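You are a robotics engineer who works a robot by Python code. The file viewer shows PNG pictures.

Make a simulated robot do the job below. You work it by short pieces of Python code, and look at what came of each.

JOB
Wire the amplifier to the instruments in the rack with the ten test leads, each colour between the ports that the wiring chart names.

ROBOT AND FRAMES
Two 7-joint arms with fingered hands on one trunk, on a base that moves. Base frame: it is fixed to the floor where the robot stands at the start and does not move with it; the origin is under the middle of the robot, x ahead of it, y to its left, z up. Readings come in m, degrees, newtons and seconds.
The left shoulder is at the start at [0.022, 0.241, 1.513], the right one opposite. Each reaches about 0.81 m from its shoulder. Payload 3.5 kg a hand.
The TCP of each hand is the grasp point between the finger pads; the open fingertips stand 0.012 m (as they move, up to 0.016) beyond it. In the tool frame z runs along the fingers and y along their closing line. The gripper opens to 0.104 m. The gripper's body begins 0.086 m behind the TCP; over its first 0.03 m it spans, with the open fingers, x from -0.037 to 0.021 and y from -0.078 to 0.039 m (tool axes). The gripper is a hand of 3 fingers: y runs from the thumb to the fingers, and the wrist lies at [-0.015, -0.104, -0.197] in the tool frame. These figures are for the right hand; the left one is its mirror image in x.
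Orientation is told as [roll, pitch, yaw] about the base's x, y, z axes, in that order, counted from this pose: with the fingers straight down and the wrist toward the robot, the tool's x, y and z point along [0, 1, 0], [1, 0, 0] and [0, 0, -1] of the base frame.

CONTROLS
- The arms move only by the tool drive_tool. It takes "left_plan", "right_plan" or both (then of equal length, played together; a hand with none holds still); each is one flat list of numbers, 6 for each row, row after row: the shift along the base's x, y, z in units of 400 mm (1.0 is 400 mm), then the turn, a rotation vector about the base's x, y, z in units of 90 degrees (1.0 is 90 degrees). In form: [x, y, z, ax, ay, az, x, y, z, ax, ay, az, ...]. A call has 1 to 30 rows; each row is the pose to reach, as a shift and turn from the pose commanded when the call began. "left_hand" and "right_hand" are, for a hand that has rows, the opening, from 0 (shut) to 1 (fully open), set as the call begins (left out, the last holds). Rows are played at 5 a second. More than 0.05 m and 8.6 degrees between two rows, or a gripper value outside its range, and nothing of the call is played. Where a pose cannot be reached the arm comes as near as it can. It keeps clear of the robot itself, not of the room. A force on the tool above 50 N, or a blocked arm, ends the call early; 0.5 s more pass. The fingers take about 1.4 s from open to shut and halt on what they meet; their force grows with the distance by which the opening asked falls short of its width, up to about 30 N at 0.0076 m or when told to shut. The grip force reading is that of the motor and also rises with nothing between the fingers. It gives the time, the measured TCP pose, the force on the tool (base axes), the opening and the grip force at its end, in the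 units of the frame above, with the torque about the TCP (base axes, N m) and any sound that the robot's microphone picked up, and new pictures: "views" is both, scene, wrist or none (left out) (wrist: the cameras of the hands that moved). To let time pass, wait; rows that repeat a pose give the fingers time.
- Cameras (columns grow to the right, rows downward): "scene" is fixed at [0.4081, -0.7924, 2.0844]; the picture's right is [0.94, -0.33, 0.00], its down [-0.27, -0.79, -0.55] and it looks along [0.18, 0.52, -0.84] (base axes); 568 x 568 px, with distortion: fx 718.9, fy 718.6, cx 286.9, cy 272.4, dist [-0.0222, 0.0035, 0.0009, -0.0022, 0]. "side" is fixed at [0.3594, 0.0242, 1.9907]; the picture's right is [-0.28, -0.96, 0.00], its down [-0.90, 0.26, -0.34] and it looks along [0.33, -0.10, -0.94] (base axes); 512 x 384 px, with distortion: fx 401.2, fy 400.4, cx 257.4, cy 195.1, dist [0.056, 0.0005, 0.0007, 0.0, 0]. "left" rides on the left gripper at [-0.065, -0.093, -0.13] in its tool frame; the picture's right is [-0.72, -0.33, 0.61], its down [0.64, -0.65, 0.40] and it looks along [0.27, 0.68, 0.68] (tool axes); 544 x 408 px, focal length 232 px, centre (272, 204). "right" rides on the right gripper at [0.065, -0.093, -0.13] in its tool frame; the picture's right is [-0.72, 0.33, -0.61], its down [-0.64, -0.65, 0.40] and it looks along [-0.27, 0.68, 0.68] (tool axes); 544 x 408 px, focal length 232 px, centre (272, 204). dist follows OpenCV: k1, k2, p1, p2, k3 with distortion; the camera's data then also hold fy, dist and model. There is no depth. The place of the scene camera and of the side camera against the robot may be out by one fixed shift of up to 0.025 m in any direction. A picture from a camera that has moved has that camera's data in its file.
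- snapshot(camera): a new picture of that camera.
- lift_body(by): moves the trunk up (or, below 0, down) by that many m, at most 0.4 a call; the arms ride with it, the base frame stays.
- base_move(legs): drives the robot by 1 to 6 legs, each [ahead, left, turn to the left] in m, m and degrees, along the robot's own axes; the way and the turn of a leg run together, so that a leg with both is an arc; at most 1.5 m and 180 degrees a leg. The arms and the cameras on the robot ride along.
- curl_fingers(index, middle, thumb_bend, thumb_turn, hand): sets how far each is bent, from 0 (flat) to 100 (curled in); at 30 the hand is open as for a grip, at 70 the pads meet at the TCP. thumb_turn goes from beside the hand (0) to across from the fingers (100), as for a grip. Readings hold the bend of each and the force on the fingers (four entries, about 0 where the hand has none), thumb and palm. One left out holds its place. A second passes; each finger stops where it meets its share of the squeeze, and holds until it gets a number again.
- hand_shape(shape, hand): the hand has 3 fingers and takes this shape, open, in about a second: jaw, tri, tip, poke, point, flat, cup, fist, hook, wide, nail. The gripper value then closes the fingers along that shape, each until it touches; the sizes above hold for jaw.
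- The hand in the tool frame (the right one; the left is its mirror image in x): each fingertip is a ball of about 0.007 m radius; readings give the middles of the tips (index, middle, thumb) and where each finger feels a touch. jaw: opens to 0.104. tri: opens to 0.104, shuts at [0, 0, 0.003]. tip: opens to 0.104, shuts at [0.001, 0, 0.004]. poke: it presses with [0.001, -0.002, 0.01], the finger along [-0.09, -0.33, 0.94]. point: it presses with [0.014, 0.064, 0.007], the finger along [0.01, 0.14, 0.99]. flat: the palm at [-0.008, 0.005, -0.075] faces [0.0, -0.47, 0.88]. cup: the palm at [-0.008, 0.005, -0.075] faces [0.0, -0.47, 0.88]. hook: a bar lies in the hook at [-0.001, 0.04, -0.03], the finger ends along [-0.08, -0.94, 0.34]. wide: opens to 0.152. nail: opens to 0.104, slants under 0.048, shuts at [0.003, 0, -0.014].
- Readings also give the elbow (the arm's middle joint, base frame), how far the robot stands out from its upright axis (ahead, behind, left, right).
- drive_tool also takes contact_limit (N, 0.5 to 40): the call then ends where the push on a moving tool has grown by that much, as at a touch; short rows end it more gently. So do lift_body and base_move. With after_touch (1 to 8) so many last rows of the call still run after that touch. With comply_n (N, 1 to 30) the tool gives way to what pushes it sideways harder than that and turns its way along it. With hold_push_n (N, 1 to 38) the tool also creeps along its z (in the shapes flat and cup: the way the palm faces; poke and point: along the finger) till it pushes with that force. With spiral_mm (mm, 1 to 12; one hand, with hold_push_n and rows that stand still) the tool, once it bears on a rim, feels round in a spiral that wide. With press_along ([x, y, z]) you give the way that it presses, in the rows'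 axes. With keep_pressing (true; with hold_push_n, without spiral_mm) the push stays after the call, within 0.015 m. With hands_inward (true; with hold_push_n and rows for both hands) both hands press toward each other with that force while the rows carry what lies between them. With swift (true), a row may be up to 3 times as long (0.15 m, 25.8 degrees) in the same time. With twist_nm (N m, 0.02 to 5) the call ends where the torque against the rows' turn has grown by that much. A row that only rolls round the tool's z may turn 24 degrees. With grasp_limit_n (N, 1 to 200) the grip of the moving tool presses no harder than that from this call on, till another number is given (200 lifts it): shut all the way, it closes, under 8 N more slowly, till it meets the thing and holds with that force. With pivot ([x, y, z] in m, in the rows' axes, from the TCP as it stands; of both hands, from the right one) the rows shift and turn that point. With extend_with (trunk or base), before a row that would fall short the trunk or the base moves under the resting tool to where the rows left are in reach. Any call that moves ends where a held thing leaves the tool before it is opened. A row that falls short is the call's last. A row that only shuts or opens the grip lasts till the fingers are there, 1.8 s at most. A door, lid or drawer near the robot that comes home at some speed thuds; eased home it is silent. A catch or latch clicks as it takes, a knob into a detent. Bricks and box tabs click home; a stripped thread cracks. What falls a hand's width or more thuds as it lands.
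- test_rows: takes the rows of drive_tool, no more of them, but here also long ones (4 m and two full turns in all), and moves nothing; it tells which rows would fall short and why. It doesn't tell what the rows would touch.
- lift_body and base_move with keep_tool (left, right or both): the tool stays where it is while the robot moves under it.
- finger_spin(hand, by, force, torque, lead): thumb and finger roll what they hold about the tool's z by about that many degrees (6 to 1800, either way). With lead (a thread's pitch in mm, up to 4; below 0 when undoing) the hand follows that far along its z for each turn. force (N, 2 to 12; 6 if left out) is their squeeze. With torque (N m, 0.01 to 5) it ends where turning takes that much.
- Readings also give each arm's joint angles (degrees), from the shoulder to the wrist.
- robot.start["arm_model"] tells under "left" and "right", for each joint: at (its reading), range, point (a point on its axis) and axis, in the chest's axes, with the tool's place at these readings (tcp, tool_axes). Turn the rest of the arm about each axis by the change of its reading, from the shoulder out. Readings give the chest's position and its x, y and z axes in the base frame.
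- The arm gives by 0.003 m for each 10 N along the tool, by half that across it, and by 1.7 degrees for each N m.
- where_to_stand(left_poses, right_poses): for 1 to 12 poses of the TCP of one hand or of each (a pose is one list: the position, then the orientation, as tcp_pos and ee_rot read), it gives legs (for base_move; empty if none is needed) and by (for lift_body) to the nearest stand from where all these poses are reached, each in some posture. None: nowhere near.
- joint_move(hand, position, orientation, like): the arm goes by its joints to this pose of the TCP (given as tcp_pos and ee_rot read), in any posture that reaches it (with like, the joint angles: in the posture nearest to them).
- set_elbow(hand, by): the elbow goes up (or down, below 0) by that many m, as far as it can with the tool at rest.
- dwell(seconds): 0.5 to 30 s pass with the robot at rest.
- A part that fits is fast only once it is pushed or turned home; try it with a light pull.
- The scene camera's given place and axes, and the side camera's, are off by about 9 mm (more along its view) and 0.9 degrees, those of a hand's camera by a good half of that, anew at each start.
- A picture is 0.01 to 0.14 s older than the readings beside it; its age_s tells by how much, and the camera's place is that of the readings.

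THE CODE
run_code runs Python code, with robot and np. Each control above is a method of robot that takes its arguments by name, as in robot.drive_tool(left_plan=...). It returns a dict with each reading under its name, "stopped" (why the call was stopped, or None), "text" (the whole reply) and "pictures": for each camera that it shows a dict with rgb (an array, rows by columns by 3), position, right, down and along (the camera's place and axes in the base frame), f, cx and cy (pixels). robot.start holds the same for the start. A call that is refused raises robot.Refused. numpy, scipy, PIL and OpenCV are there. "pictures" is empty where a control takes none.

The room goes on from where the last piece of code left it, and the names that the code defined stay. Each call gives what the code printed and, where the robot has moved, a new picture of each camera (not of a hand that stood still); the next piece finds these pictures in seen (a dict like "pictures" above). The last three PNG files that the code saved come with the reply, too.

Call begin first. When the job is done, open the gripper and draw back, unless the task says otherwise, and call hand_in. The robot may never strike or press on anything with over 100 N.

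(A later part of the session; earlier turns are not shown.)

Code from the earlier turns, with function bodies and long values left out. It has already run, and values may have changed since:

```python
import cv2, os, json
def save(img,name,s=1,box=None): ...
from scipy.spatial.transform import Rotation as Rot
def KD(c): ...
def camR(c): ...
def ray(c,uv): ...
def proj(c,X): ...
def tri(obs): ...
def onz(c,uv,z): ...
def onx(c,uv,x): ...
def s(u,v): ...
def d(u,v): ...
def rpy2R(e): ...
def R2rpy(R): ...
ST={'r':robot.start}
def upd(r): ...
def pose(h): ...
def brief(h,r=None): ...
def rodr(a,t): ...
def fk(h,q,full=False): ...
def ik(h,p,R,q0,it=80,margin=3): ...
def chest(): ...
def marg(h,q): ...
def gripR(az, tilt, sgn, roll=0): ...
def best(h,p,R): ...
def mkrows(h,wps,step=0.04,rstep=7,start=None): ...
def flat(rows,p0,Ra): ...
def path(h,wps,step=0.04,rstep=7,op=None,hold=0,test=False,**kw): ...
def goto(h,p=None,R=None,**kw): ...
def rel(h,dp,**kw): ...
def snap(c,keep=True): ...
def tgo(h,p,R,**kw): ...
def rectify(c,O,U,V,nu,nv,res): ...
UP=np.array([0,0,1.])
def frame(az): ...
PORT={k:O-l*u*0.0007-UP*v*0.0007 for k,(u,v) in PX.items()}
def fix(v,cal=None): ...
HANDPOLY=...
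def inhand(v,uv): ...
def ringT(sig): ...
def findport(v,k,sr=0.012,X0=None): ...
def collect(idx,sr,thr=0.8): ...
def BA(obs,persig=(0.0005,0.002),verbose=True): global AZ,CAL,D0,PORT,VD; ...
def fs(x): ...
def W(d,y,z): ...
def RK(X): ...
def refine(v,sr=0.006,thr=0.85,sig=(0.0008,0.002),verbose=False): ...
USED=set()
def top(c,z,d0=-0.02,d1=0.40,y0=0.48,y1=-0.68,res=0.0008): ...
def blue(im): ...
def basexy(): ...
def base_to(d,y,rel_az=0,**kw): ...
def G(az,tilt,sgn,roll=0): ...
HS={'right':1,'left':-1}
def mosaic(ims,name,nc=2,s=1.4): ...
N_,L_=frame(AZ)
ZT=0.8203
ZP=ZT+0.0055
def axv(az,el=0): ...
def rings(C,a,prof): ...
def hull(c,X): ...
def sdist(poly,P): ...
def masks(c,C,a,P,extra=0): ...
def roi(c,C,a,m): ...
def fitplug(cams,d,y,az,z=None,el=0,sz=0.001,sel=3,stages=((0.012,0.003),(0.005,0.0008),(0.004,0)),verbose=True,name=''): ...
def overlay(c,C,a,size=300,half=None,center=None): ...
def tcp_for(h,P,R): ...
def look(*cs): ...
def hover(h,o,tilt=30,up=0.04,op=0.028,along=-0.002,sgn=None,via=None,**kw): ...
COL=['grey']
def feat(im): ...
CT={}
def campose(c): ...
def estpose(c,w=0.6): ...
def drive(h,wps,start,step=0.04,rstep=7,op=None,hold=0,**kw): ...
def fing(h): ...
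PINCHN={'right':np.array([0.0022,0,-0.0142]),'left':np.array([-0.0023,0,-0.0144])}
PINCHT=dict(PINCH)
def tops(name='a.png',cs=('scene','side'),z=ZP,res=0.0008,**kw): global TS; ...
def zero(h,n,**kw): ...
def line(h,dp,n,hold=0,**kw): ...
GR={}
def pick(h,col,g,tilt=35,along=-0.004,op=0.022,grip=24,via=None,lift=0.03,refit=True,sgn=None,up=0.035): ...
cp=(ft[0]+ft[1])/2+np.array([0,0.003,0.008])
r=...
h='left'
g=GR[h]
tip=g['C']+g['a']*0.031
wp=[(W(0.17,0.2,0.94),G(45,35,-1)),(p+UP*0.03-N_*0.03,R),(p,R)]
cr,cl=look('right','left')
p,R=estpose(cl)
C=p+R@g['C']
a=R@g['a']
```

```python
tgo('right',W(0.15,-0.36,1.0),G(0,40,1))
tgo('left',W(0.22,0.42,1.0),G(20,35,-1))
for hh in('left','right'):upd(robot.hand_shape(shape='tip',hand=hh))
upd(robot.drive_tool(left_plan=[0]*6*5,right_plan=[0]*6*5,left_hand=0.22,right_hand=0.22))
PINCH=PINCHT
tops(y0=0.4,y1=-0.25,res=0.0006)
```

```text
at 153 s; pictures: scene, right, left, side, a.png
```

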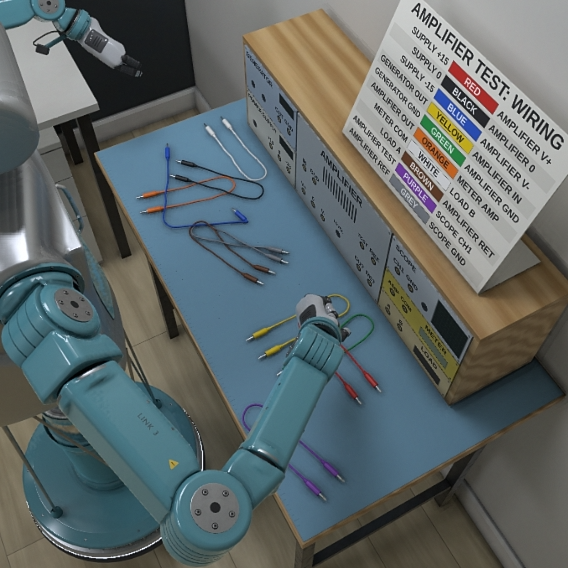

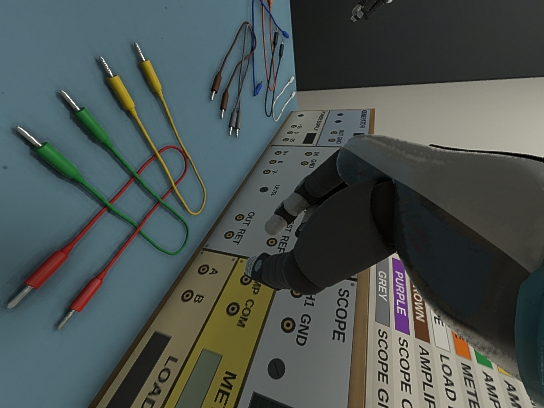

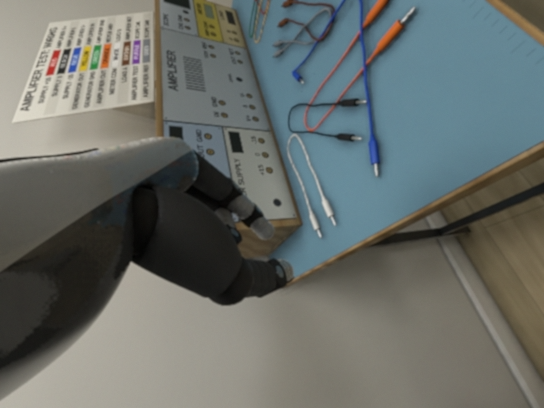

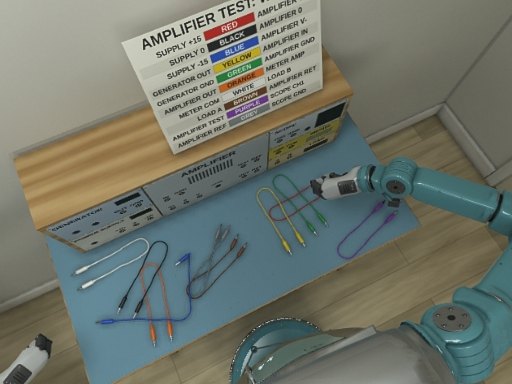

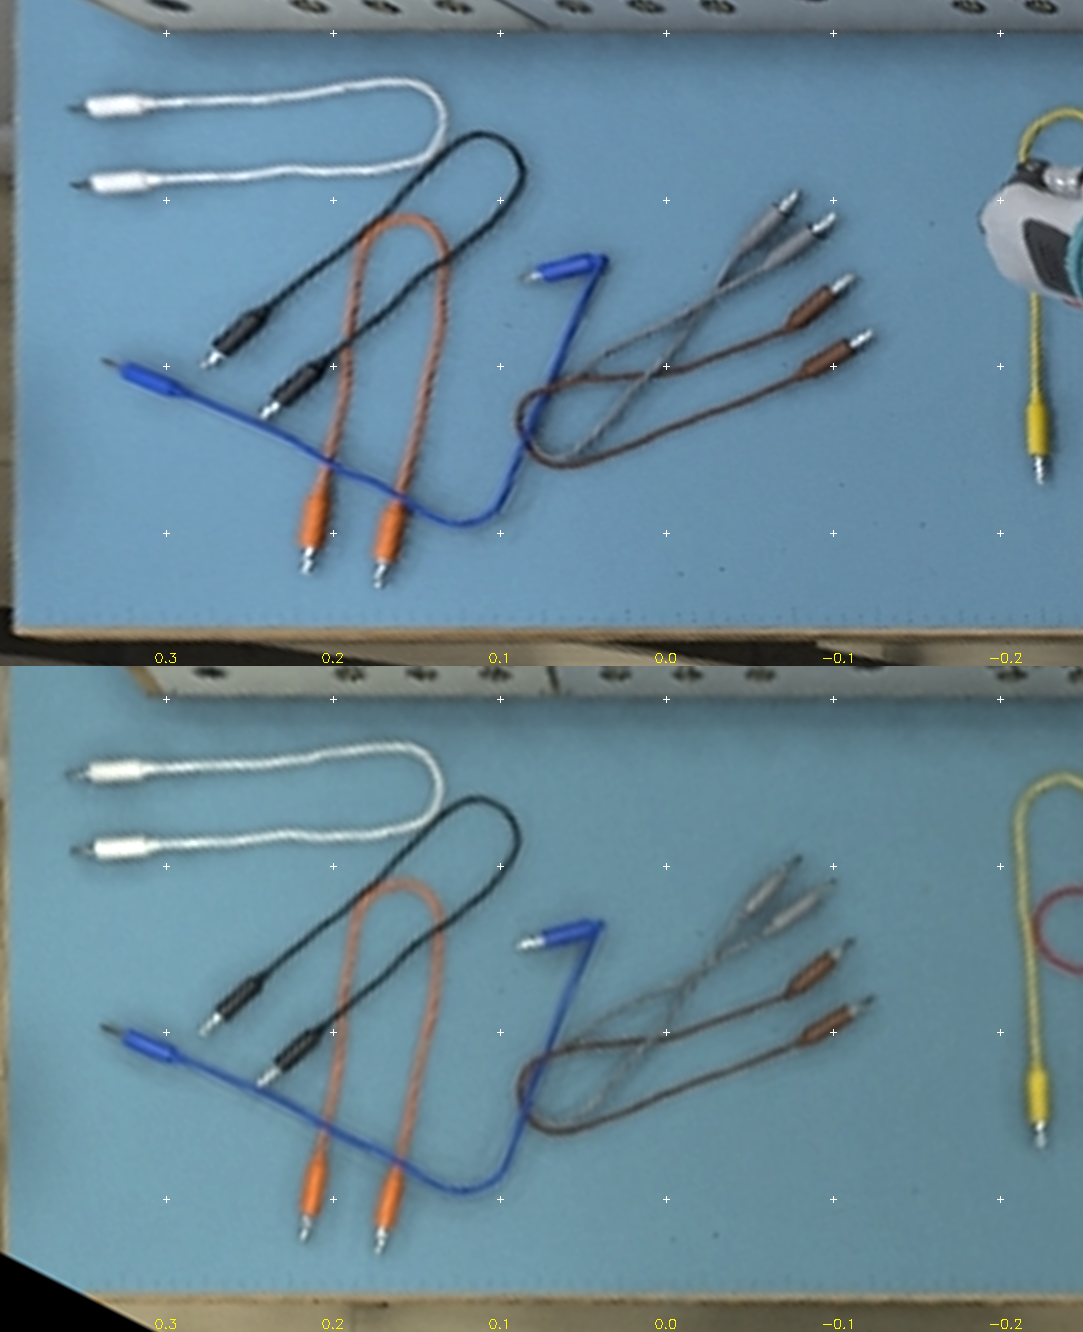

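```python
def angle(h):
    r=ST['r'];t=r.get(h+'_touch');f=np.array(r[h+'_fingertips'])
    if not t or t[0] is None or t[2] is None:return None
    return [round(float(np.degrees(np.arctan2((np.array(t[i])-f[i])[2],abs((np.array(t[i])-f[i])[1]))))) for i in(0,2)]
def fing(h):
    r=ST['r'];print(' op',r[h+'_opening'],'gf',r[h+'_finger_force'],'ff',r[h+'_finger forces'][0],r[h+'_finger forces'][4],'tips',r[h+'_fingertips'][0],r[h+'_fingertips'][2],'touch',r.get(h+'_touch'),'ang',angle(h),'F',r.get(h+'_mean force',r[h+'_force']),'RK',RK(pose(h)[0]),r['stopped'] or '',r.get('heard',''))
def reach(h,col,g,tilt=38,along=-0.003,op=0.022,via=None,refit=True,sgn=None,up=0.035):
    COL[0]=col;sgn=sgn or HS[h]
    o=g if isinstance(g,dict) else dict(C=W(g[0],g[1],ZP),a=axv(g[2]),d=g[0],y=g[1],az=g[2],z=ZP)
    if hover(h,o,tilt=tilt,op=op,up=up,along=along,via=via,sgn=sgn) is None:return None
    c=look(h)[0];o2=o
    if refit:
        o2=fitplug([c],o['d'],o['y'],o['az'],z=o['z'] if o['z']>ZP+0.002 else None,sz=0.0002,sel=0.5,stages=((0.007,0.0015),(0.004,0)))
        if o2 is None or np.linalg.norm(o2['C']-o['C'])>0.005 or o2['q'][0][1]<0.45:
            print('fit doubtful; not descending');mosaic([overlay(c,o['C'],o['a'],400),overlay(c,(o2 or o)['C'],(o2 or o)['a'],400)],'p.png',2,1);return None
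    R=G(o2['az'],tilt,sgn);P=o2['C']+along*axv(o2['az']);P[2]=ZT+0.008;p=tcp_for(h,P,R)
    drive(h,[(p+UP*0.006,R)],estpose(c),step=0.015)
    r=line(h,[0,0,-0.011],11,contact_limit=2.0);dz=pose(h)[0][2]-p[2];print('touch dz %.4f'%dz,r.get(h+'_touch'),bool(r['stopped']))
    if dz>0.0035:print('stopped high');mosaic([overlay(look(h)[0],o2['C'],o2['a'],400)],'p.png',1,1);return None
    GR[h]=dict(tilt=tilt,sgn=sgn,col=col,along=along,a=R.T@axv(o2['az']),C=R.T@(o2['C']-(p+UP*dz)))
    return o2
COL[0]='blue';o=fitplug(TS,0.207,0.313,68)
h='left';o=reach(h,'blue',o)
if o:
    zero(h,5,hold_push_n=5,press_along=[0,0,-1]);fing(h)
    zero(h,6,left_hand=0,grasp_limit_n=16,hold_push_n=5,press_along=[0,0,-1]);fing(h)
    line(h,[0,0,0.012],2,hold=2);fing(h)
    zero(h,6,left_hand=0,grasp_limit_n=30);fing(h)
    upd(robot.dwell(seconds=5));fing(h)
cl=look('left')[0];p,R=estpose(cl);g=GR['left'];mosaic([overlay(cl,p+R@g['C'],R@g['a'],400)],'a.png',1,1)
```

```text
d 0.2081 y 0.3100 z 0.8241 az 68.6 el 2.7 [('scene', 0.97), ('side', 0.95)]
 d 0.2082 y 0.3085 z 0.8256 az 67.4 el -0.3 [('left', 0.95)]
touch dz 0.0011 [None, None, [-0.003, -0.0228, 0.0128]] True
 op 0.0227 gf 13.9 ff 2.0 0.4 tips [-0.0007, 0.0126, 0.0018] [0.0008, -0.014, 0.0007] touch [[-0.004, 0.014, 0.0112], None, [-0.0029, -0.0164, 0.0107]] ang [82, 77] F [-0.28, -0.76, 3.52] RK [0.211  0.3053 0.8311]  
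 op 0.0115 gf 16.2 ff 11.4 11.4 tips [-0.0013, 0.0081, 0.0023] [0.0009, -0.0095, 0.0002] touch [[-0.0016, 0.0038, 0.004], None, [-0.0006, -0.0057, 0.0033]] ang [22, 39] F [0.7, 0.44, 5.99] RK [0.2095 0.3049 0.8319]  
 op 0.0001 gf 3.4 ff 0.0 0.1 tips [-0.0019, 0.0063, 0.0037] [-0.0005, -0.007, 0.0024] touch None ang None F [-0.04, -0.12, 0.56] RK [0.2099 0.3054 0.8426] stopped in row 4 (left hand): the held thing left the tool; the commanded pose is now the measured one 
 op 0.0001 gf 29.9 ff 0.1 0.0 tips [-0.003, -0.0062, 0.0009] [0.0071, 0.0037, 0.0] touch None ang None F [0.03, 0.12, 0.02] RK [0.2099 0.3054 0.8425]  
 op 0.0001 gf 29.7 ff 0.0 0.0 tips [-0.003, -0.0062, 0.0009] [0.0071, 0.0037, 0.0] touch None ang None F [0.02, 0.05, -0.05] RK [0.2099 0.3054 0.8425]
at 170 s; pictures: scene, left, side, a.png
```

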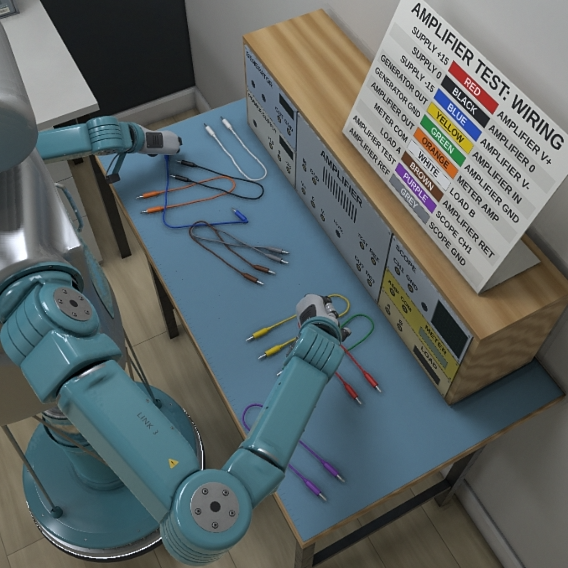

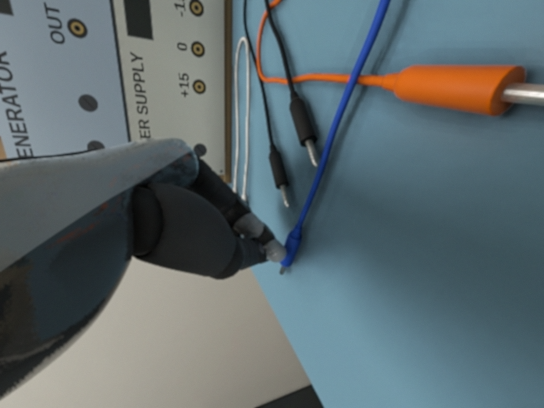

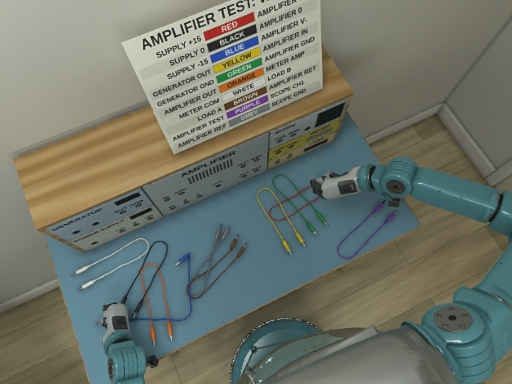

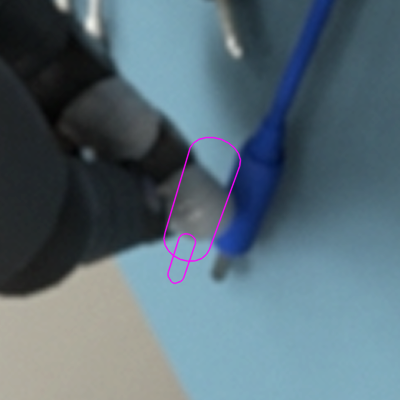

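```python
zero('left',4,left_hand=0.2,grasp_limit_n=12)
goto('left',pose('left')[0]+UP*0.08)
RL=G(100,0,-1);PLF=W(0.22,0.04,0.97)
tgo('left',PLF,RL);zero('left',4,left_hand=0.011/0.104)
RR=G(25,35,1);t,Rm=CT['right'];campos=PLF-axv(100)*0.09
tgo('right',campos-RR@t,RR)
ims=[]
def sideview(c,h,s=0.00015,n=460):
    p,R=pose(h);im=np.ascontiguousarray(np.clip(rectify(c,p+R@np.array([0,-n*s/2,-0.048]),R[:,1],R[:,2],n,n,s)*1.5,0,255).astype(np.uint8))
    for i in(0,2):
        f=ST['r'][h+'_fingertips'][i];cv2.circle(im,(int(n/2+f[1]/s),int((f[2]+0.048)/s)),int(0.007/s),(255,0,255),1)
    return im
ims.append(sideview(look('right')[0],'left'));fing('left')
upd(robot.hand_shape(shape='nail',hand='left'));zero('left',8,left_hand=0.011/0.104);ims.append(sideview(look('right')[0],'left'));fing('left')
upd(robot.hand_shape(shape='jaw',hand='left'));zero('left',8,left_hand=0.011/0.104);ims.append(sideview(look('right')[0],'left'));fing('left')
mosaic(ims,'a.png',3,1)
```

```text
op 0.0102 gf 0.0 ff 0.1 0.1 tips [-0.0009, 0.011, 0.0034] [0.0001, -0.0136, 0.0023] touch [[-0.0027, 0.0302, -0.0186], None, None] ang None F [-6.5, 0.8, 2.6] RK [0.2193 0.0411 0.9732]  
 op 0.0105 gf 0.0 ff 0.1 0.0 tips [-0.0016, 0.0122, -0.0138] [-0.0017, -0.0128, -0.0149] touch [[-0.0035, 0.0356, -0.0178], None, None] ang None F [-15.02, -2.46, 6.39] RK [0.2213 0.0415 0.9757]  
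 op 0.011 gf 0.1 ff 0.0 0.0 tips [-0.0066, 0.0125, 0.0044] [0.0002, -0.0142, 0.0032] touch [None, [0.0097, 0.0335, -0.0057], None] ang None F [-15.22, -1.48, 9.4] RK [0.2224 0.0404 0.9737]
at 190 s; pictures: scene, right, left, side, a.png
```

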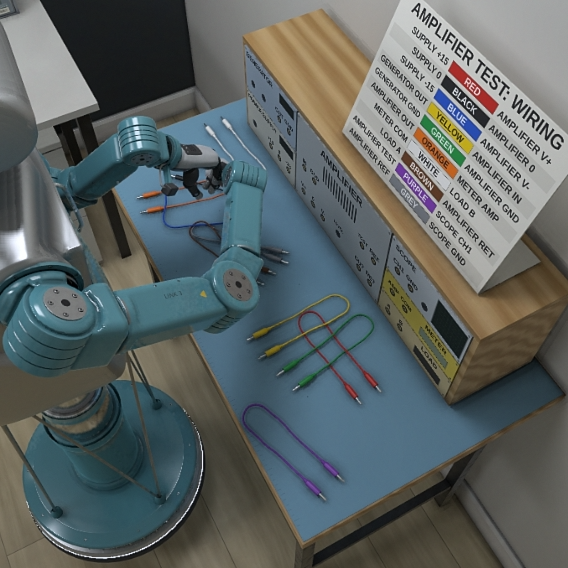

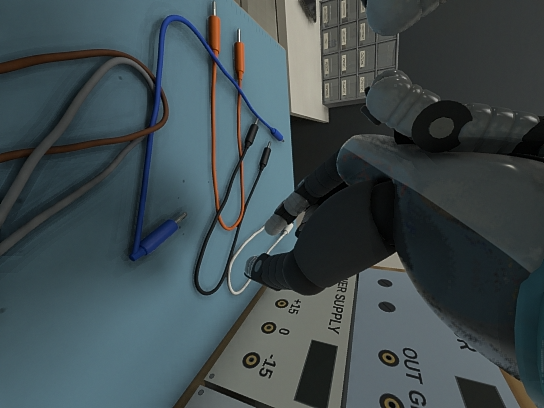

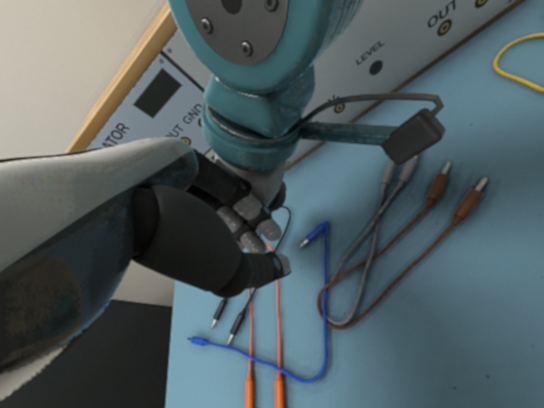

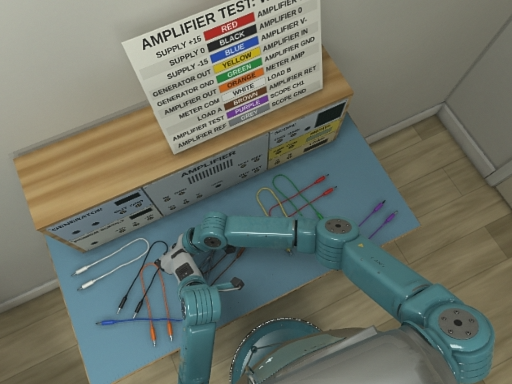

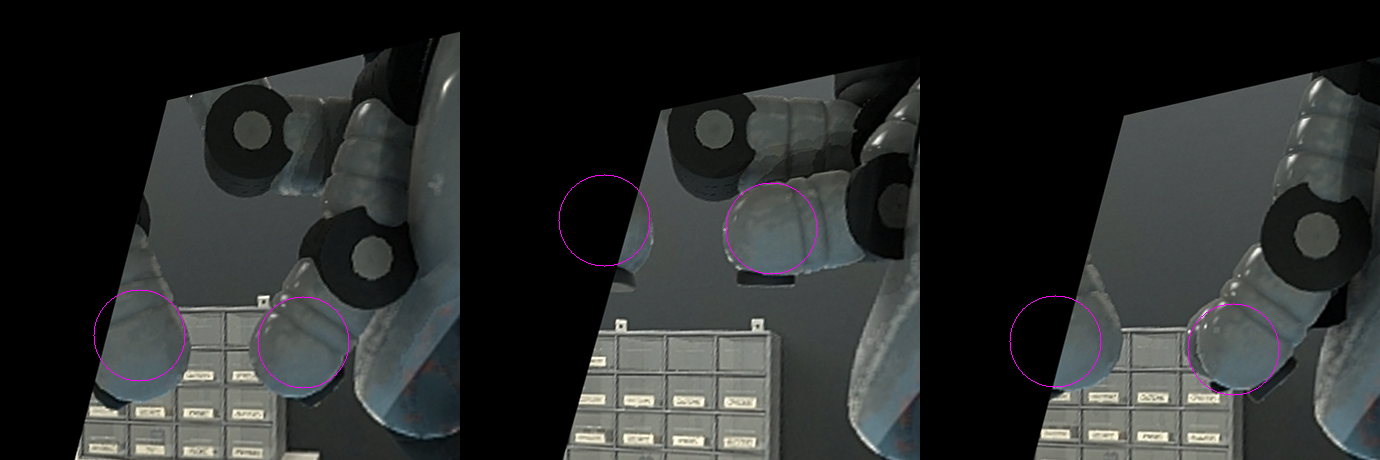

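```python
line('left',np.array([-0.03,0.005,0.02]),3);fing('left');brief('right')
goto('left',W(0.26,0.22,1.0),G(70,30,-1));tgo('right',W(0.15,-0.36,1.0),G(0,40,1));fing('left');brief('right')
# capsule model of hand, wrist, camera and forearm for clearance checks
def caps(h,p,R):
    s=1 if h=='right' else -1
    L=[((0,0.008,0),(-0.002,0.033,-0.035),0.012),((0,-0.008,0),(0,-0.04,-0.03),0.012),((-0.01,0.03,-0.035),(-0.008,0.02,-0.085),0.022),((0,-0.04,-0.03),(0,-0.04,-0.09),0.02),((-0.008,0,-0.085),(-0.012,-0.06,-0.14),0.034),((-0.012,-0.06,-0.14),(-0.015,-0.104,-0.197),0.05),((0.065,-0.097,-0.135),(0.065,-0.097,-0.135),0.028),((0.065,-0.097,-0.135),(0,-0.085,-0.17),0.015)]
    m=np.array([s,1,1]);return [(p+R@(np.array(a)*m),p+R@(np.array(b)*m),r) for a,b,r in L]
def cpts(cs):
    P=[];r=[]
    for a,b,rr in cs:
        for t in np.linspace(0,1,6):P.append(a+(b-a)*t);r.append(rr)
    return np.array(P),np.array(r)
def handgap(pl,pr):
    A,ra=cpts(caps('left',*pl));B,rb=cpts(caps('right',*pr))
    return float((np.linalg.norm(A[:,None]-B[None],axis=2)-ra[:,None]-rb[None]).min())
def roomgap(h,p,R):
    A,r=cpts(caps(h,p,R)[2:]);d=D0-A@N_;y=A@L_
    tb=np.where((d<0.36+r)&(y<0.4+r)&(y>-0.62-r),A[:,2]-r-ZT,1);rk=np.where((y<0.33+r)&(y>-0.55-r)&(A[:,2]<1.08+r),d-r,d-r+0.03)
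    return float(min(tb.min(),rk.min()))
OTH={'left':'right','right':'left'}
def check(h,rows,hg=0.02,rg=0.002):
    po=pose(OTH[h]);g1=min(handgap((p,R),po) if h=='left' else handgap(po,(p,R)) for p,R in rows);g2=min(roomgap(h,p,R) for p,R in rows)
    if g1<hg or g2<rg:raise RuntimeError('clearance: hands %.3f room %.3f'%(g1,g2))
_path0=path
def path(h,wps,step=0.04,rstep=7,test=False,hg=0.02,**kw):
    if not test:check(h,mkrows(h,wps,0.02,7),hg)
    return _path0(h,wps,step=step,rstep=rstep,test=test,**kw)
print(handgap((PLF,RL),(campos-RR@t,RR)),handgap(pose('left'),pose('right')))
```

```text
op 0.0132 gf 0.1 ff 0.1 0.0 tips [-0.0066, 0.0125, 0.0044] [0.0002, -0.0142, 0.0032] touch None ang None F [-0.3, -0.1, 0.3] RK [0.2486 0.0512 0.9914]  
right t 191.0 p [0.6333, 0.2058, 0.9025] rot [-35.1, 0.0, 125.3] F [-0.3, -0.3, -0.5] op 0.0205 gf 0.0 q [57.9, -2.6, -76.0, 63.4, 69.2, -39.4, -73.7] stop None
 op 0.0117 gf 0.1 ff 0.0 0.1 tips [-0.0066, 0.0125, 0.0044] [0.0002, -0.0142, 0.0032] touch None ang None F [-0.3, 0.2, -0.3] RK [0.2526 0.1222 0.9939]  
right t 195.1 p [0.6949, -0.2399, 1.0008] rot [-39.5, -0.1, 100.3] F [0.5, -0.1, -0.1] op 0.0205 gf 0.1 q [46.3, 75.8, -59.5, 115.4, 92.4, -29.8, -78.2] stop None
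-0.030495723131169897 0.3575223780613366
at 195 s; pictures: scene, right, left, side
```

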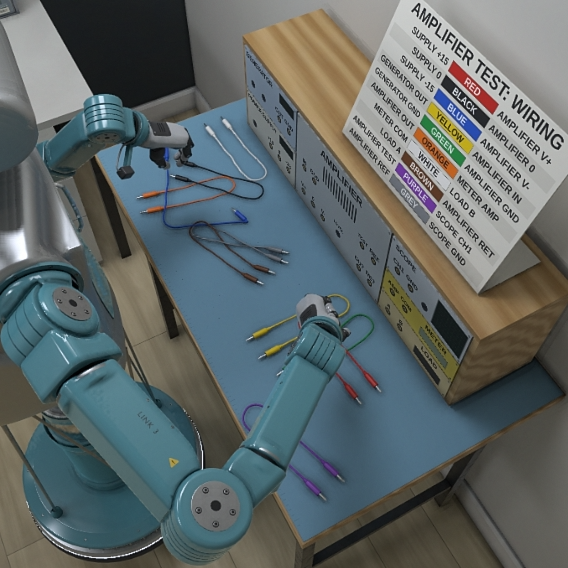

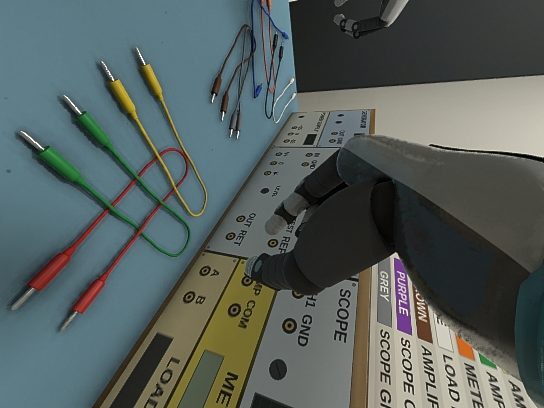

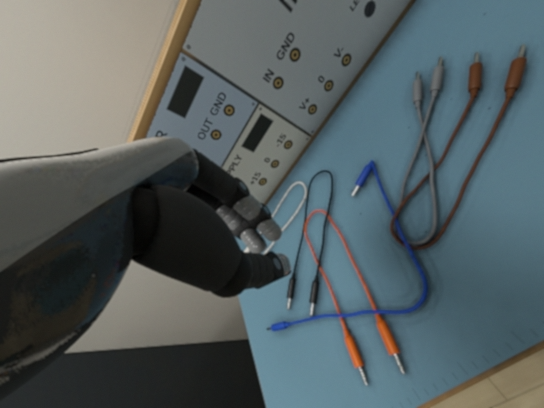

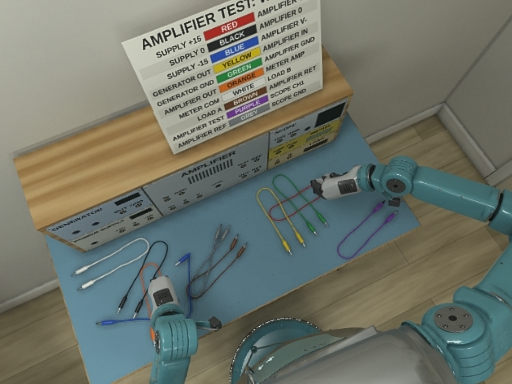

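```python
brief('left')
_path1=path
def path(h,wps,test=False,**kw):
    r=_path1(h,wps,test=test,**kw)
    if not test and not r['stopped']:
        p,R=pose(h);e=np.linalg.norm(p-wps[-1][0]) if wps[-1][0] is not None else 0;er=np.degrees(Rot.from_matrix(R@wps[-1][1].T).magnitude()) if wps[-1][1] is not None else 0
        if e>0.006 or er>2:print('SHORT',h,round(e,4),round(er,1),r[h+'_joint angles'])
    return r
SH={}
def shape(h,s,op=0.022):
    global PINCH
    if ST['r'][h+'_shape']!=s:upd(robot.hand_shape(shape=s,hand=h));zero(h,7,**{h+'_hand':op/0.104})
    PINCH=dict(PINCH);PINCH[h]=(PINCHN if s=='nail' else PINCHT)[h]
PINCH=dict(PINCHT);PINCHT=dict(PINCHT)
h='left';shape(h,'nail')
o=fitplug(look('left'),o['d'],o['y'],o['az'],sz=0.0002,sel=0.5)
def trial(h,o,tilt,lims=(6,),pre=0.0007):
    o=reach(h,COL[0],o,tilt=tilt,up=0.02)
    if not o:return None
    line(h,[0,0,-pre],1,hold=2);fing(h)
    zero(h,5,**{h+'_hand':0},grasp_limit_n=lims[0]);fing(h)
    line(h,[0,0,0.008],1,hold=3);fing(h)
    for L in lims[1:]:
        r=zero(h,6,**{h+'_hand':0},grasp_limit_n=L);fing(h)
        if r[h+'_opening']<0.001:break
    line(h,[0,0,-0.007],1);zero(h,3,**{h+'_hand':0.2})
    return o
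o=trial(h,o,0,(6,12,20)) or o
o=trial(h,o,42,(6,12,20)) or o
```

```text
left t 195.1 p [0.5084, 0.2157, 0.9939] rot [13.0, -1.9, 7.4] F [-0.3, 0.2, -0.3] op 0.0117 gf 0.1 q [10.5, 18.0, -25.3, 144.0, -8.3, -110.5, 18.0] stop None
 d 0.2121 y 0.3064 z 0.8258 az 69.2 el 0.5 [('left', 0.95)]
no view
fit doubtful; not descending
 d 0.2106 y 0.3091 z 0.8258 az 70.3 el 1.9 [('left', 0.92)]
touch dz 0.0003 [None, None, [-0.0082, -0.0139, -0.0077]] True
 op 0.0225 gf 0.0 ff 0.0 1.6 tips [-0.0021, 0.0184, -0.0146] [-0.0014, -0.0192, -0.015] touch [None, None, [-0.0079, -0.0138, -0.0075]] ang None F [-0.08, 0.16, 2.01] RK [0.2069 0.3165 0.8198]  
 op 0.0061 gf 5.6 ff 7.5 3.9 tips [-0.0038, 0.0094, -0.0125] [-0.0034, -0.012, -0.0153] touch [[-0.004, 0.0041, -0.0079], None, [-0.0015, -0.0073, -0.0103]] ang [41, 47] F [1.4, 0.16, 3.24] RK [0.2074 0.3169 0.8197]  
 op 0.0053 gf 3.4 ff 2.5 2.4 tips [-0.0038, 0.0094, -0.0125] [-0.0032, -0.0127, -0.0144] touch [[-0.0027, 0.0032, -0.009], None, [-0.0037, -0.0063, -0.0108]] ang [29, 29] F [0.44, -0.08, -0.2] RK [0.2069 0.3177 0.8274]  
 op 0.0049 gf 5.4 ff 4.5 4.5 tips [-0.0034, 0.007, -0.0136] [-0.0022, -0.0129, -0.0155] touch [[-0.0031, 0.0033, -0.0089], None, [-0.0003, -0.0069, -0.0089]] ang [52, 48] F [0.0, 0.1, -0.07] RK [0.2067 0.3176 0.8274]  
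 op 0.0046 gf 8.9 ff 7.3 7.7 tips [-0.0034, 0.007, -0.0136] [-0.0022, -0.0129, -0.0155] touch [[-0.0018, 0.0031, -0.0083], None, [-0.0012, -0.0066, -0.0086]] ang [54, 48] F [0.06, -0.1, -0.15] RK [0.2067 0.3176 0.8274]
at 215 s; pictures: scene, left, side, p.png
```

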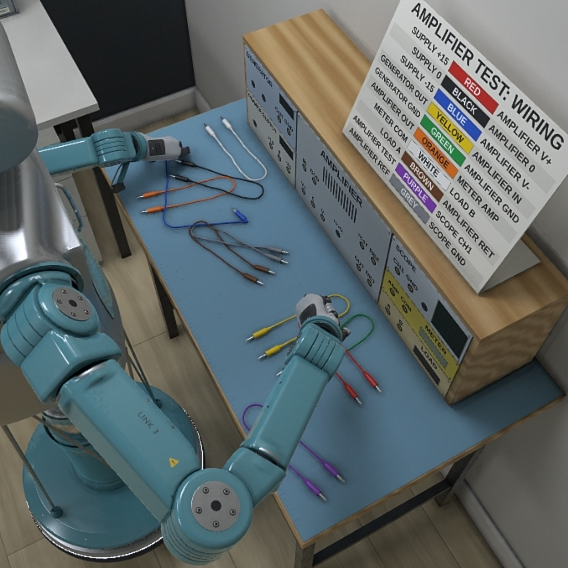

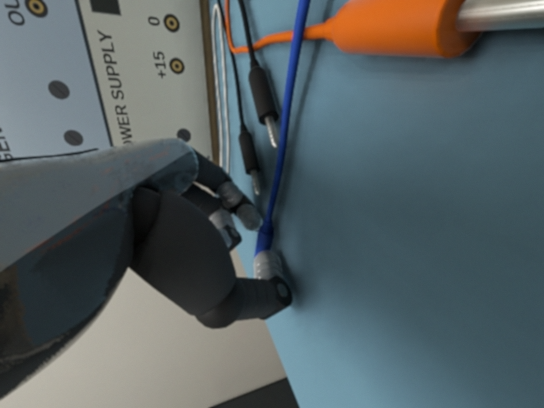

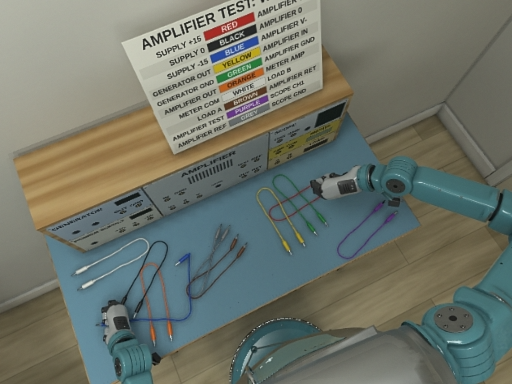

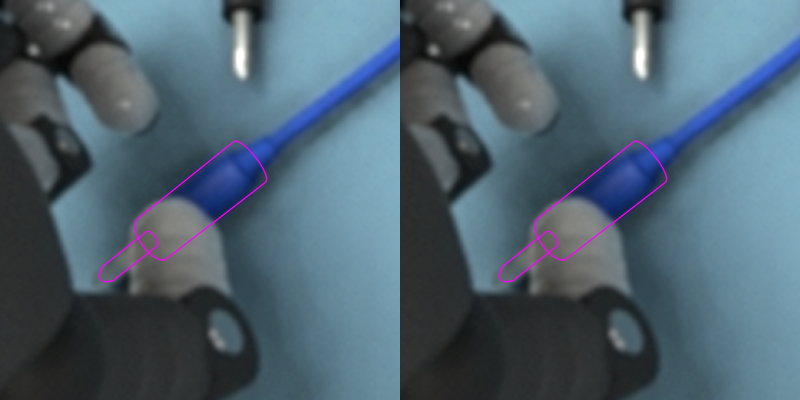

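```python
goto(h,pose(h)[0]+UP*0.04)
o=fitplug(look('left'),o['d'],o['y'],o['az'],sz=0.0002,sel=0.5)
o=reach(h,'blue',o,tilt=0,refit=False,up=0.02)
line(h,[0,0,-0.0007],1,hold=2);fing(h)
zero(h,5,left_hand=0,grasp_limit_n=5);fing(h)
line(h,[0,0,0.008],1,hold=3);fing(h)
for L in (10,16,24,36):
    r=zero(h,6,left_hand=0,grasp_limit_n=L);fing(h)
    if r[h+'_opening']<0.001:break
cl=look('left')[0];p,R=estpose(cl);g=GR['left'];mosaic([overlay(cl,p+R@g['C'],R@g['a'],400)],'a.png',1,1)
```

```text
d 0.2138 y 0.3095 z 0.8256 az 69.8 el 0.1 [('left', 0.94)]
touch dz -0.0006 [[-0.0064, 0.0142, -0.007], None, None] True
 op 0.0216 gf 0.1 ff 0.1 0.1 tips [-0.0017, 0.0177, -0.0139] [-0.0029, -0.0182, -0.0153] touch None ang None F [0.04, 0.3, 0.46] RK [0.2136 0.3082 0.8134]  
 op 0.0064 gf 4.6 ff 4.7 3.3 tips [-0.0037, 0.009, -0.0131] [-0.0025, -0.0137, -0.0148] touch [[-0.0057, 0.0062, -0.0099], None, [-0.0035, -0.0071, -0.0127]] ang [49, 18] F [0.53, 0.15, 1.31] RK [0.2134 0.3085 0.8131]  
 op 0.0055 gf 4.6 ff 3.1 3.2 tips [-0.0037, 0.009, -0.0131] [-0.0025, -0.0137, -0.0148] touch [[-0.0036, 0.0039, -0.0122], None, [-0.0027, -0.0075, -0.0129]] ang [10, 17] F [0.17, 0.14, 0.31] RK [0.2142 0.3087 0.8206]  
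 op 0.0053 gf 5.2 ff 4.1 4.1 tips [-0.0049, 0.0081, -0.0136] [-0.0033, -0.0124, -0.0155] touch [[-0.0034, 0.004, -0.0125], None, [-0.0032, -0.0063, -0.0136]] ang [15, 17] F [0.13, -0.12, -0.12] RK [0.2141 0.3087 0.8206]  
 op 0.0053 gf 4.7 ff 4.0 4.2 tips [-0.0049, 0.0081, -0.0136] [-0.0033, -0.0124, -0.0155] touch [[-0.0033, 0.0043, -0.0124], None, [-0.0028, -0.0068, -0.013]] ang [18, 24] F [-0.16, -0.14, 0.01] RK [0.2141 0.3087 0.8206]  
 op 0.0053 gf 5.1 ff 4.0 4.3 tips [-0.0049, 0.0081, -0.0136] [-0.0033, -0.0124, -0.0155] touch [[-0.0038, 0.0045, -0.0118], None, [-0.0035, -0.0076, -0.0132]] ang [27, 26] F [0.05, -0.09, 0.02] RK [0.2141 0.3087 0.8206]  
 op 0.0052 gf 5.0 ff 3.6 3.7 tips [-0.0049, 0.0081, -0.0136] [-0.0018, -0.0133, -0.0153] touch [[-0.0034, 0.0028, -0.0114], None, [-0.0033, -0.0073, -0.0119]] ang [23, 30] F [-0.1, 0.0, -0.25] RK [0.2141 0.3087 0.8206]
at 229 s; pictures: scene, left, side, a.png
```

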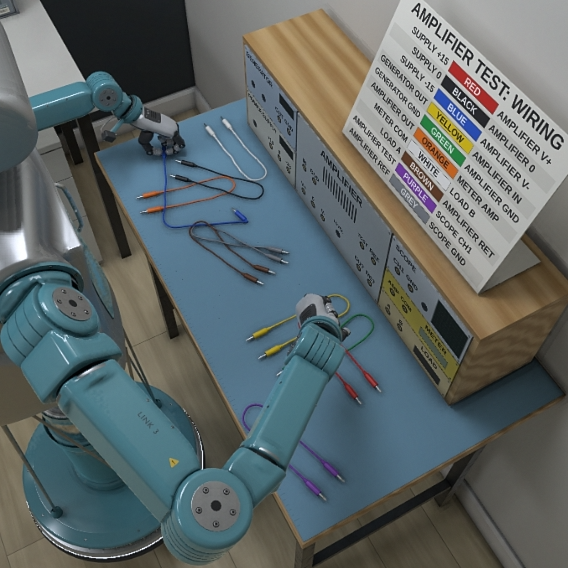

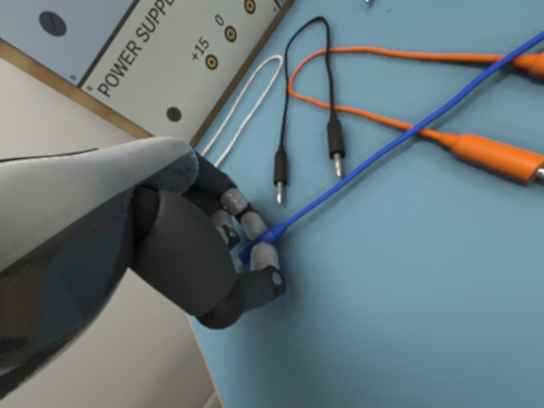

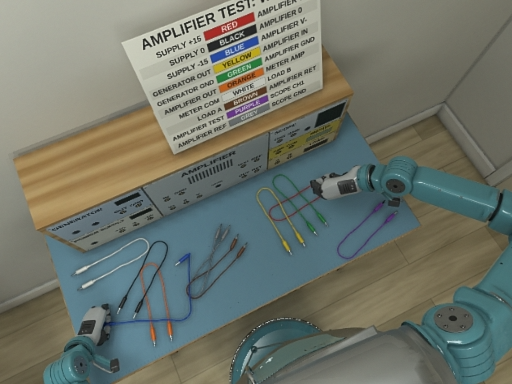

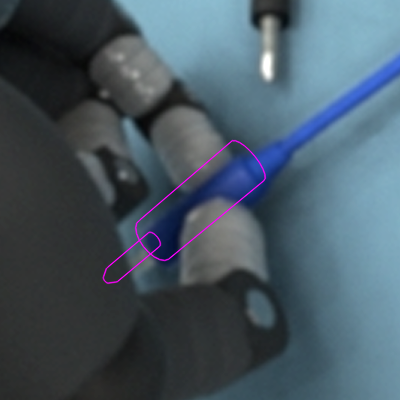

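```python
def tz(h,n=6,dt=0.5):
    o=[]
    for i in range(n):
        r=upd(robot.dwell(seconds=dt));t=r.get(h+'_touch')
        if t and t[0] and t[2]:o.append(np.r_[t[0],t[2],r[h+'_finger forces'][0]])
    print('t',r['t'],np.round(np.mean(o,0)*np.r_[[1000]*6,1],1) if o else None)
line(h,[0,0,-0.0065],1);zero(h,3,left_hand=0.2)
line(h,[0,0,-0.002],2,hold=2);fing(h)
zero(h,5,left_hand=0,grasp_limit_n=8);fing(h)
line(h,[0,0,0.009],1,hold=1);fing(h)
tz(h,4);upd(robot.dwell(seconds=10));tz(h,4);upd(robot.dwell(seconds=20));tz(h,4)
```

```text
op 0.0213 gf 0.0 ff 1.4 0.1 tips [-0.0029, 0.0169, -0.0132] [-0.0018, -0.0177, -0.015] touch [[-0.0056, 0.0145, -0.007], None, None] ang None F [0.68, -0.31, 1.59] RK [0.2129 0.3099 0.8121]  
 op 0.0072 gf 7.4 ff 6.6 4.7 tips [-0.0039, 0.0089, -0.0142] [-0.0029, -0.0127, -0.016] touch [[-0.0039, 0.0056, -0.0114], None, [-0.0029, -0.0061, -0.0139]] ang [40, 18] F [0.9, 0.2, 2.29] RK [0.2129 0.31   0.812 ]  
 op 0.0058 gf 7.6 ff 5.7 5.1 tips [-0.0039, 0.0089, -0.0142] [-0.0016, -0.0118, -0.0153] touch [[-0.0026, 0.0047, -0.0126], None, [-0.0034, -0.006, -0.0119]] ang [21, 30] F [-0.9, 0.1, 0.0] RK [0.2136 0.3089 0.8198]  
t 236.2 [ -3.2   4.1 -12.4  -3.1  -6.2 -12.7   6.2]
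t 248.2 [ -2.6   4.  -10.9  -1.9  -6.1 -11.9   6.1]
t 270.2 [ -1.    3.2 -10.   -2.   -7.1 -13.    6.2]
at 270 s; pictures: scene, side
```

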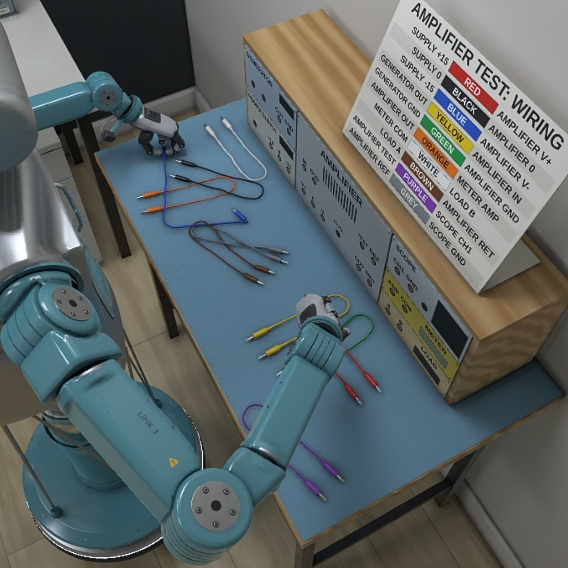

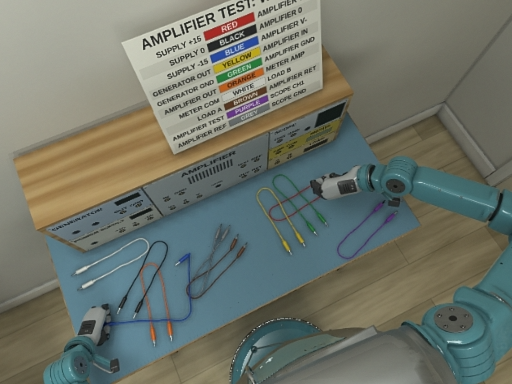

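```python
line(h,[0,0,-0.0065],1);zero(h,3,left_hand=0.2);goto(h,pose(h)[0]+UP*0.05)
rng=np.random.default_rng(0)
def simcam(h,p,R):
    t,Rm=CT[h];Rc=R@Rm;return dict(position=p+R@t,right=Rc[:,0],down=Rc[:,1],along=Rc[:,2],f=232.5,cx=272.,cy=204.,cam=h)
def toch(p,R):
    c,A=chest();return A.T@(p-c),A.T@R
def feas(h,p,R,q0=None):
    q,ep,er=ik(h,*toch(p,R),ST['r'][h+'_joint angles'] if q0 is None else q0,it=35)
    return (marg(h,q) if ep<0.002 and er<1 else -99),q
def obstgap(h,p,R):
    A,r=cpts(caps(h,p,R));d=D0-A@N_;g=min((d-r).min(),(A[:,2]-r-ZT).min()-0.008)
    for k in USED:
        for dd,dz,rr in((0.02,0,0.008),(0.04,0,0.008),(0.06,-0.015,0.015),(0.07,-0.04,0.02)):
            g=min(g,(np.linalg.norm(A-(PORT[k]-N_*dd+UP*dz),axis=1)-r-rr).min())
    return g
def plan_obs(h,T,vd,dist,holder,n=2500,ntry=14):
    vd=np.array(vd,float);vd=-N_*vd[0]+L_*vd[1]+UP*vd[2];vd/=np.linalg.norm(vd);s=HS[h];cand=[];t,Rm=CT[h]
    for i in range(n):
        az,tilt,roll=s*rng.uniform(-40,80),rng.uniform(-10,75),rng.uniform(-35,35);R=G(az,tilt,s,roll)
        v=vd+rng.normal(0,0.12,3);v/=np.linalg.norm(v);D=dist*rng.uniform(1,1.6);p=T+v*D-R@t
        x=(R@Rm).T@(-v)
        if x[2]<0.5:continue
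        u,w=272+232.5*x[0]/x[2]*s,204+232.5*x[1]/x[2]
        if not(60<u<400 and 45<w<360) or cv2.pointPolygonTest(HANDPOLY,(float(u),float(w)),True)>-35:continue
        if obstgap(h,p,R)<0.015:continue
        if (handgap((p,R),holder) if h=='left' else handgap(holder,(p,R)))<0.035:continue
        cand.append((D/dist+2.5*np.linalg.norm(v-vd)+abs(roll)/100+abs(az-s*15)/200+abs(tilt-35)/200,p,R,(az,tilt,roll,D,u,w)))
    cand.sort(key=lambda c:c[0]);out=[]
    for c in cand[:ntry]:
        m,q=feas(h,c[1],c[2])
        if m>8:print('obs',np.round(c[3],2),'marg',round(m),RK(c[1]),len(cand));return c[1],c[2]
    print('no observer pose',len(cand))
def inspose(h,k,gap,tilt=35):
    R=G(0,tilt,HS[h]);tip=PINCHN[h]+np.array([0,-0.002,0.007])+R.T@N_*0.035
    return PORT[k]-N_*gap-R@tip,R
hp=inspose('left','S-',0.012);T=PORT['S-']-N_*0.015
ob1=plan_obs('right',T,(0.25,-1,0.3),0.14,hp);ob2=plan_obs('right',T,(0.25,-0.7,0.9),0.14,hp)
```

```text
no observer pose 0
no observer pose 0
at 273 s; pictures: scene, left, side
```

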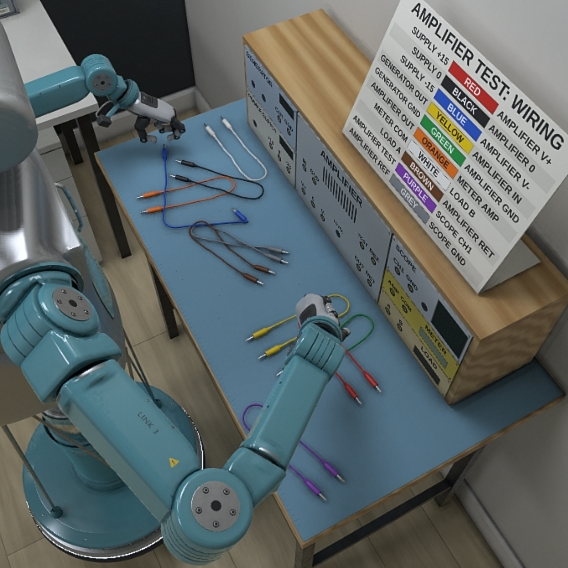

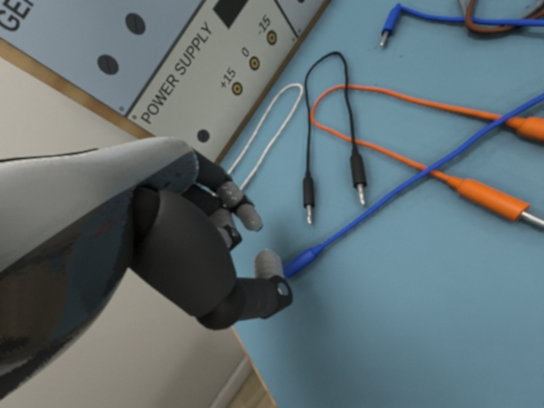

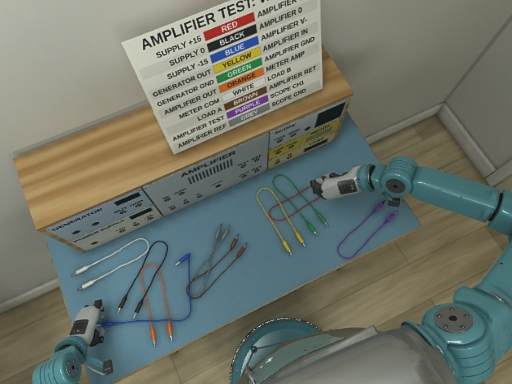

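```python
def station(h,d,y,z,az=30,tilt=35):
    R=G(HS[h]*az,tilt,HS[h]);T=W(d,y,z);p=T-R@PINCHN[h]-axv(HS[h]*az)*0.02
    print('holder marg',round(feas(h,p,R)[0]),'gap',round(obstgap(h,p,R),3));return (p,R),T
hp,T=station('left',0.13,0.10,0.90)
ob1=plan_obs('right',T,(0,-1,0.2),0.13,hp,n=4000);ob2=plan_obs('right',T,(0,-0.7,0.8),0.13,hp,n=4000)
```

```text
holder marg 46 gap 0.049
obs [  9.3   41.35   2.54   0.17 308.42  79.45] marg 14 [0.0307 0.0529 0.8787] 142
obs [ 16.26  45.11   9.85   0.17  73.61 101.48] marg 12 [0.0331 0.1211 0.9956] 137
at 273 s; pictures: none, as the robot has not moved
```

```python
goto('left',W(0.19,0.22,0.95),G(50,30,-1))
base_to(0.61,0.02)
hp,T=station('left',0.15,0.12,0.89)
ob1=plan_obs('right',T,(0,-1,0.25),0.14,hp,n=4000);ob2=plan_obs('right',T,(0,-0.7,0.8),0.14,hp,n=4000)
goto('right',W(0.12,-0.10,0.95),G(10,40,1))
COL[0]='blue';o=fitplug(look('left'),o['d'],o['y'],o['az'],sz=0.0002,sel=0.5)
def close(h,lim=18,lift=0.03):
    line(h,[0,0,-0.0005],1)
    zero(h,4,**{h+'_hand':0},grasp_limit_n=7)
    r=line(h,[0,0,0.008],1)
    r=zero(h,5,**{h+'_hand':0},grasp_limit_n=lim)
    if r[h+'_opening']>0.002:r=line(h,[0,0,lift-0.008],3)
    fing(h);return r[h+'_opening']>0.002
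o=reach('left','blue',o,tilt=35,along=-0.004);ok=o and close('left')
if ok:
    goto('left',*hp,step=0.03);fing('left')
    goto('right',*ob1);c1,cl=look('right','left')
    goto('right',*ob2);c2,cl2=look('right','left');fing('left')
    p,R=estpose(cl);g=GR['left'];C=p+R@g['C'];a=R@g['a']
    mosaic([overlay(c,C,a,480) for c in(c1,c2,cl)],'a.png',3,1)
```

```text
base [0.6022 0.0205 0.    ] -0.409824523174521 None
holder marg 49 gap 0.039
obs [ 12.65  37.72  19.17   0.14 217.96  98.81] marg 28 [0.0515 0.1155 0.8988] 302
obs [  5.28  30.51  -3.05   0.15 163.28  85.83] marg 22 [0.0381 0.1207 0.9164] 397
 d 0.2153 y 0.3104 z 0.8258 az 68.7 el -0.1 [('left', 0.95)]
 d 0.2152 y 0.3106 z 0.8256 az 68.3 el 0.1 [('left', 0.92)]
touch dz 0.0013 [[-0.0052, 0.0134, -0.0063], None, None] True
 op 0.006 gf 7.9 ff 6.9 6.8 tips [-0.0034, 0.0088, -0.0124] [-0.0025, -0.0139, -0.015] touch [[0.0001, 0.004, -0.0097], None, [0.0006, -0.0071, -0.0077]] ang [29, 47] F [-1.2, 0.0, 0.0] RK [0.2119 0.3159 0.8476]  
STOP stopped in row 14 (left hand): the held thing left the tool; the commanded pose is now the measured one
 op 0.0001 gf 5.3 ff 0.1 0.0 tips [-0.0041, 0.0052, -0.0127] [-0.0028, -0.007, -0.0145] touch None ang None F [0.1, 0.5, 0.2] RK [0.1716 0.1666 0.8726] stopped in row 14 (left hand): the held thing left the tool; the commanded pose is now the measured one 
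 op 0.0001 gf 17.9 ff 0.0 0.1 tips [-0.0047, 0.004, -0.0142] [-0.0034, -0.0068, -0.015] touch None ang None F [0.1, 0.5, -0.4] RK [0.1713 0.1675 0.8713]
at 295 s; pictures: scene, right, left, side, a.png
```

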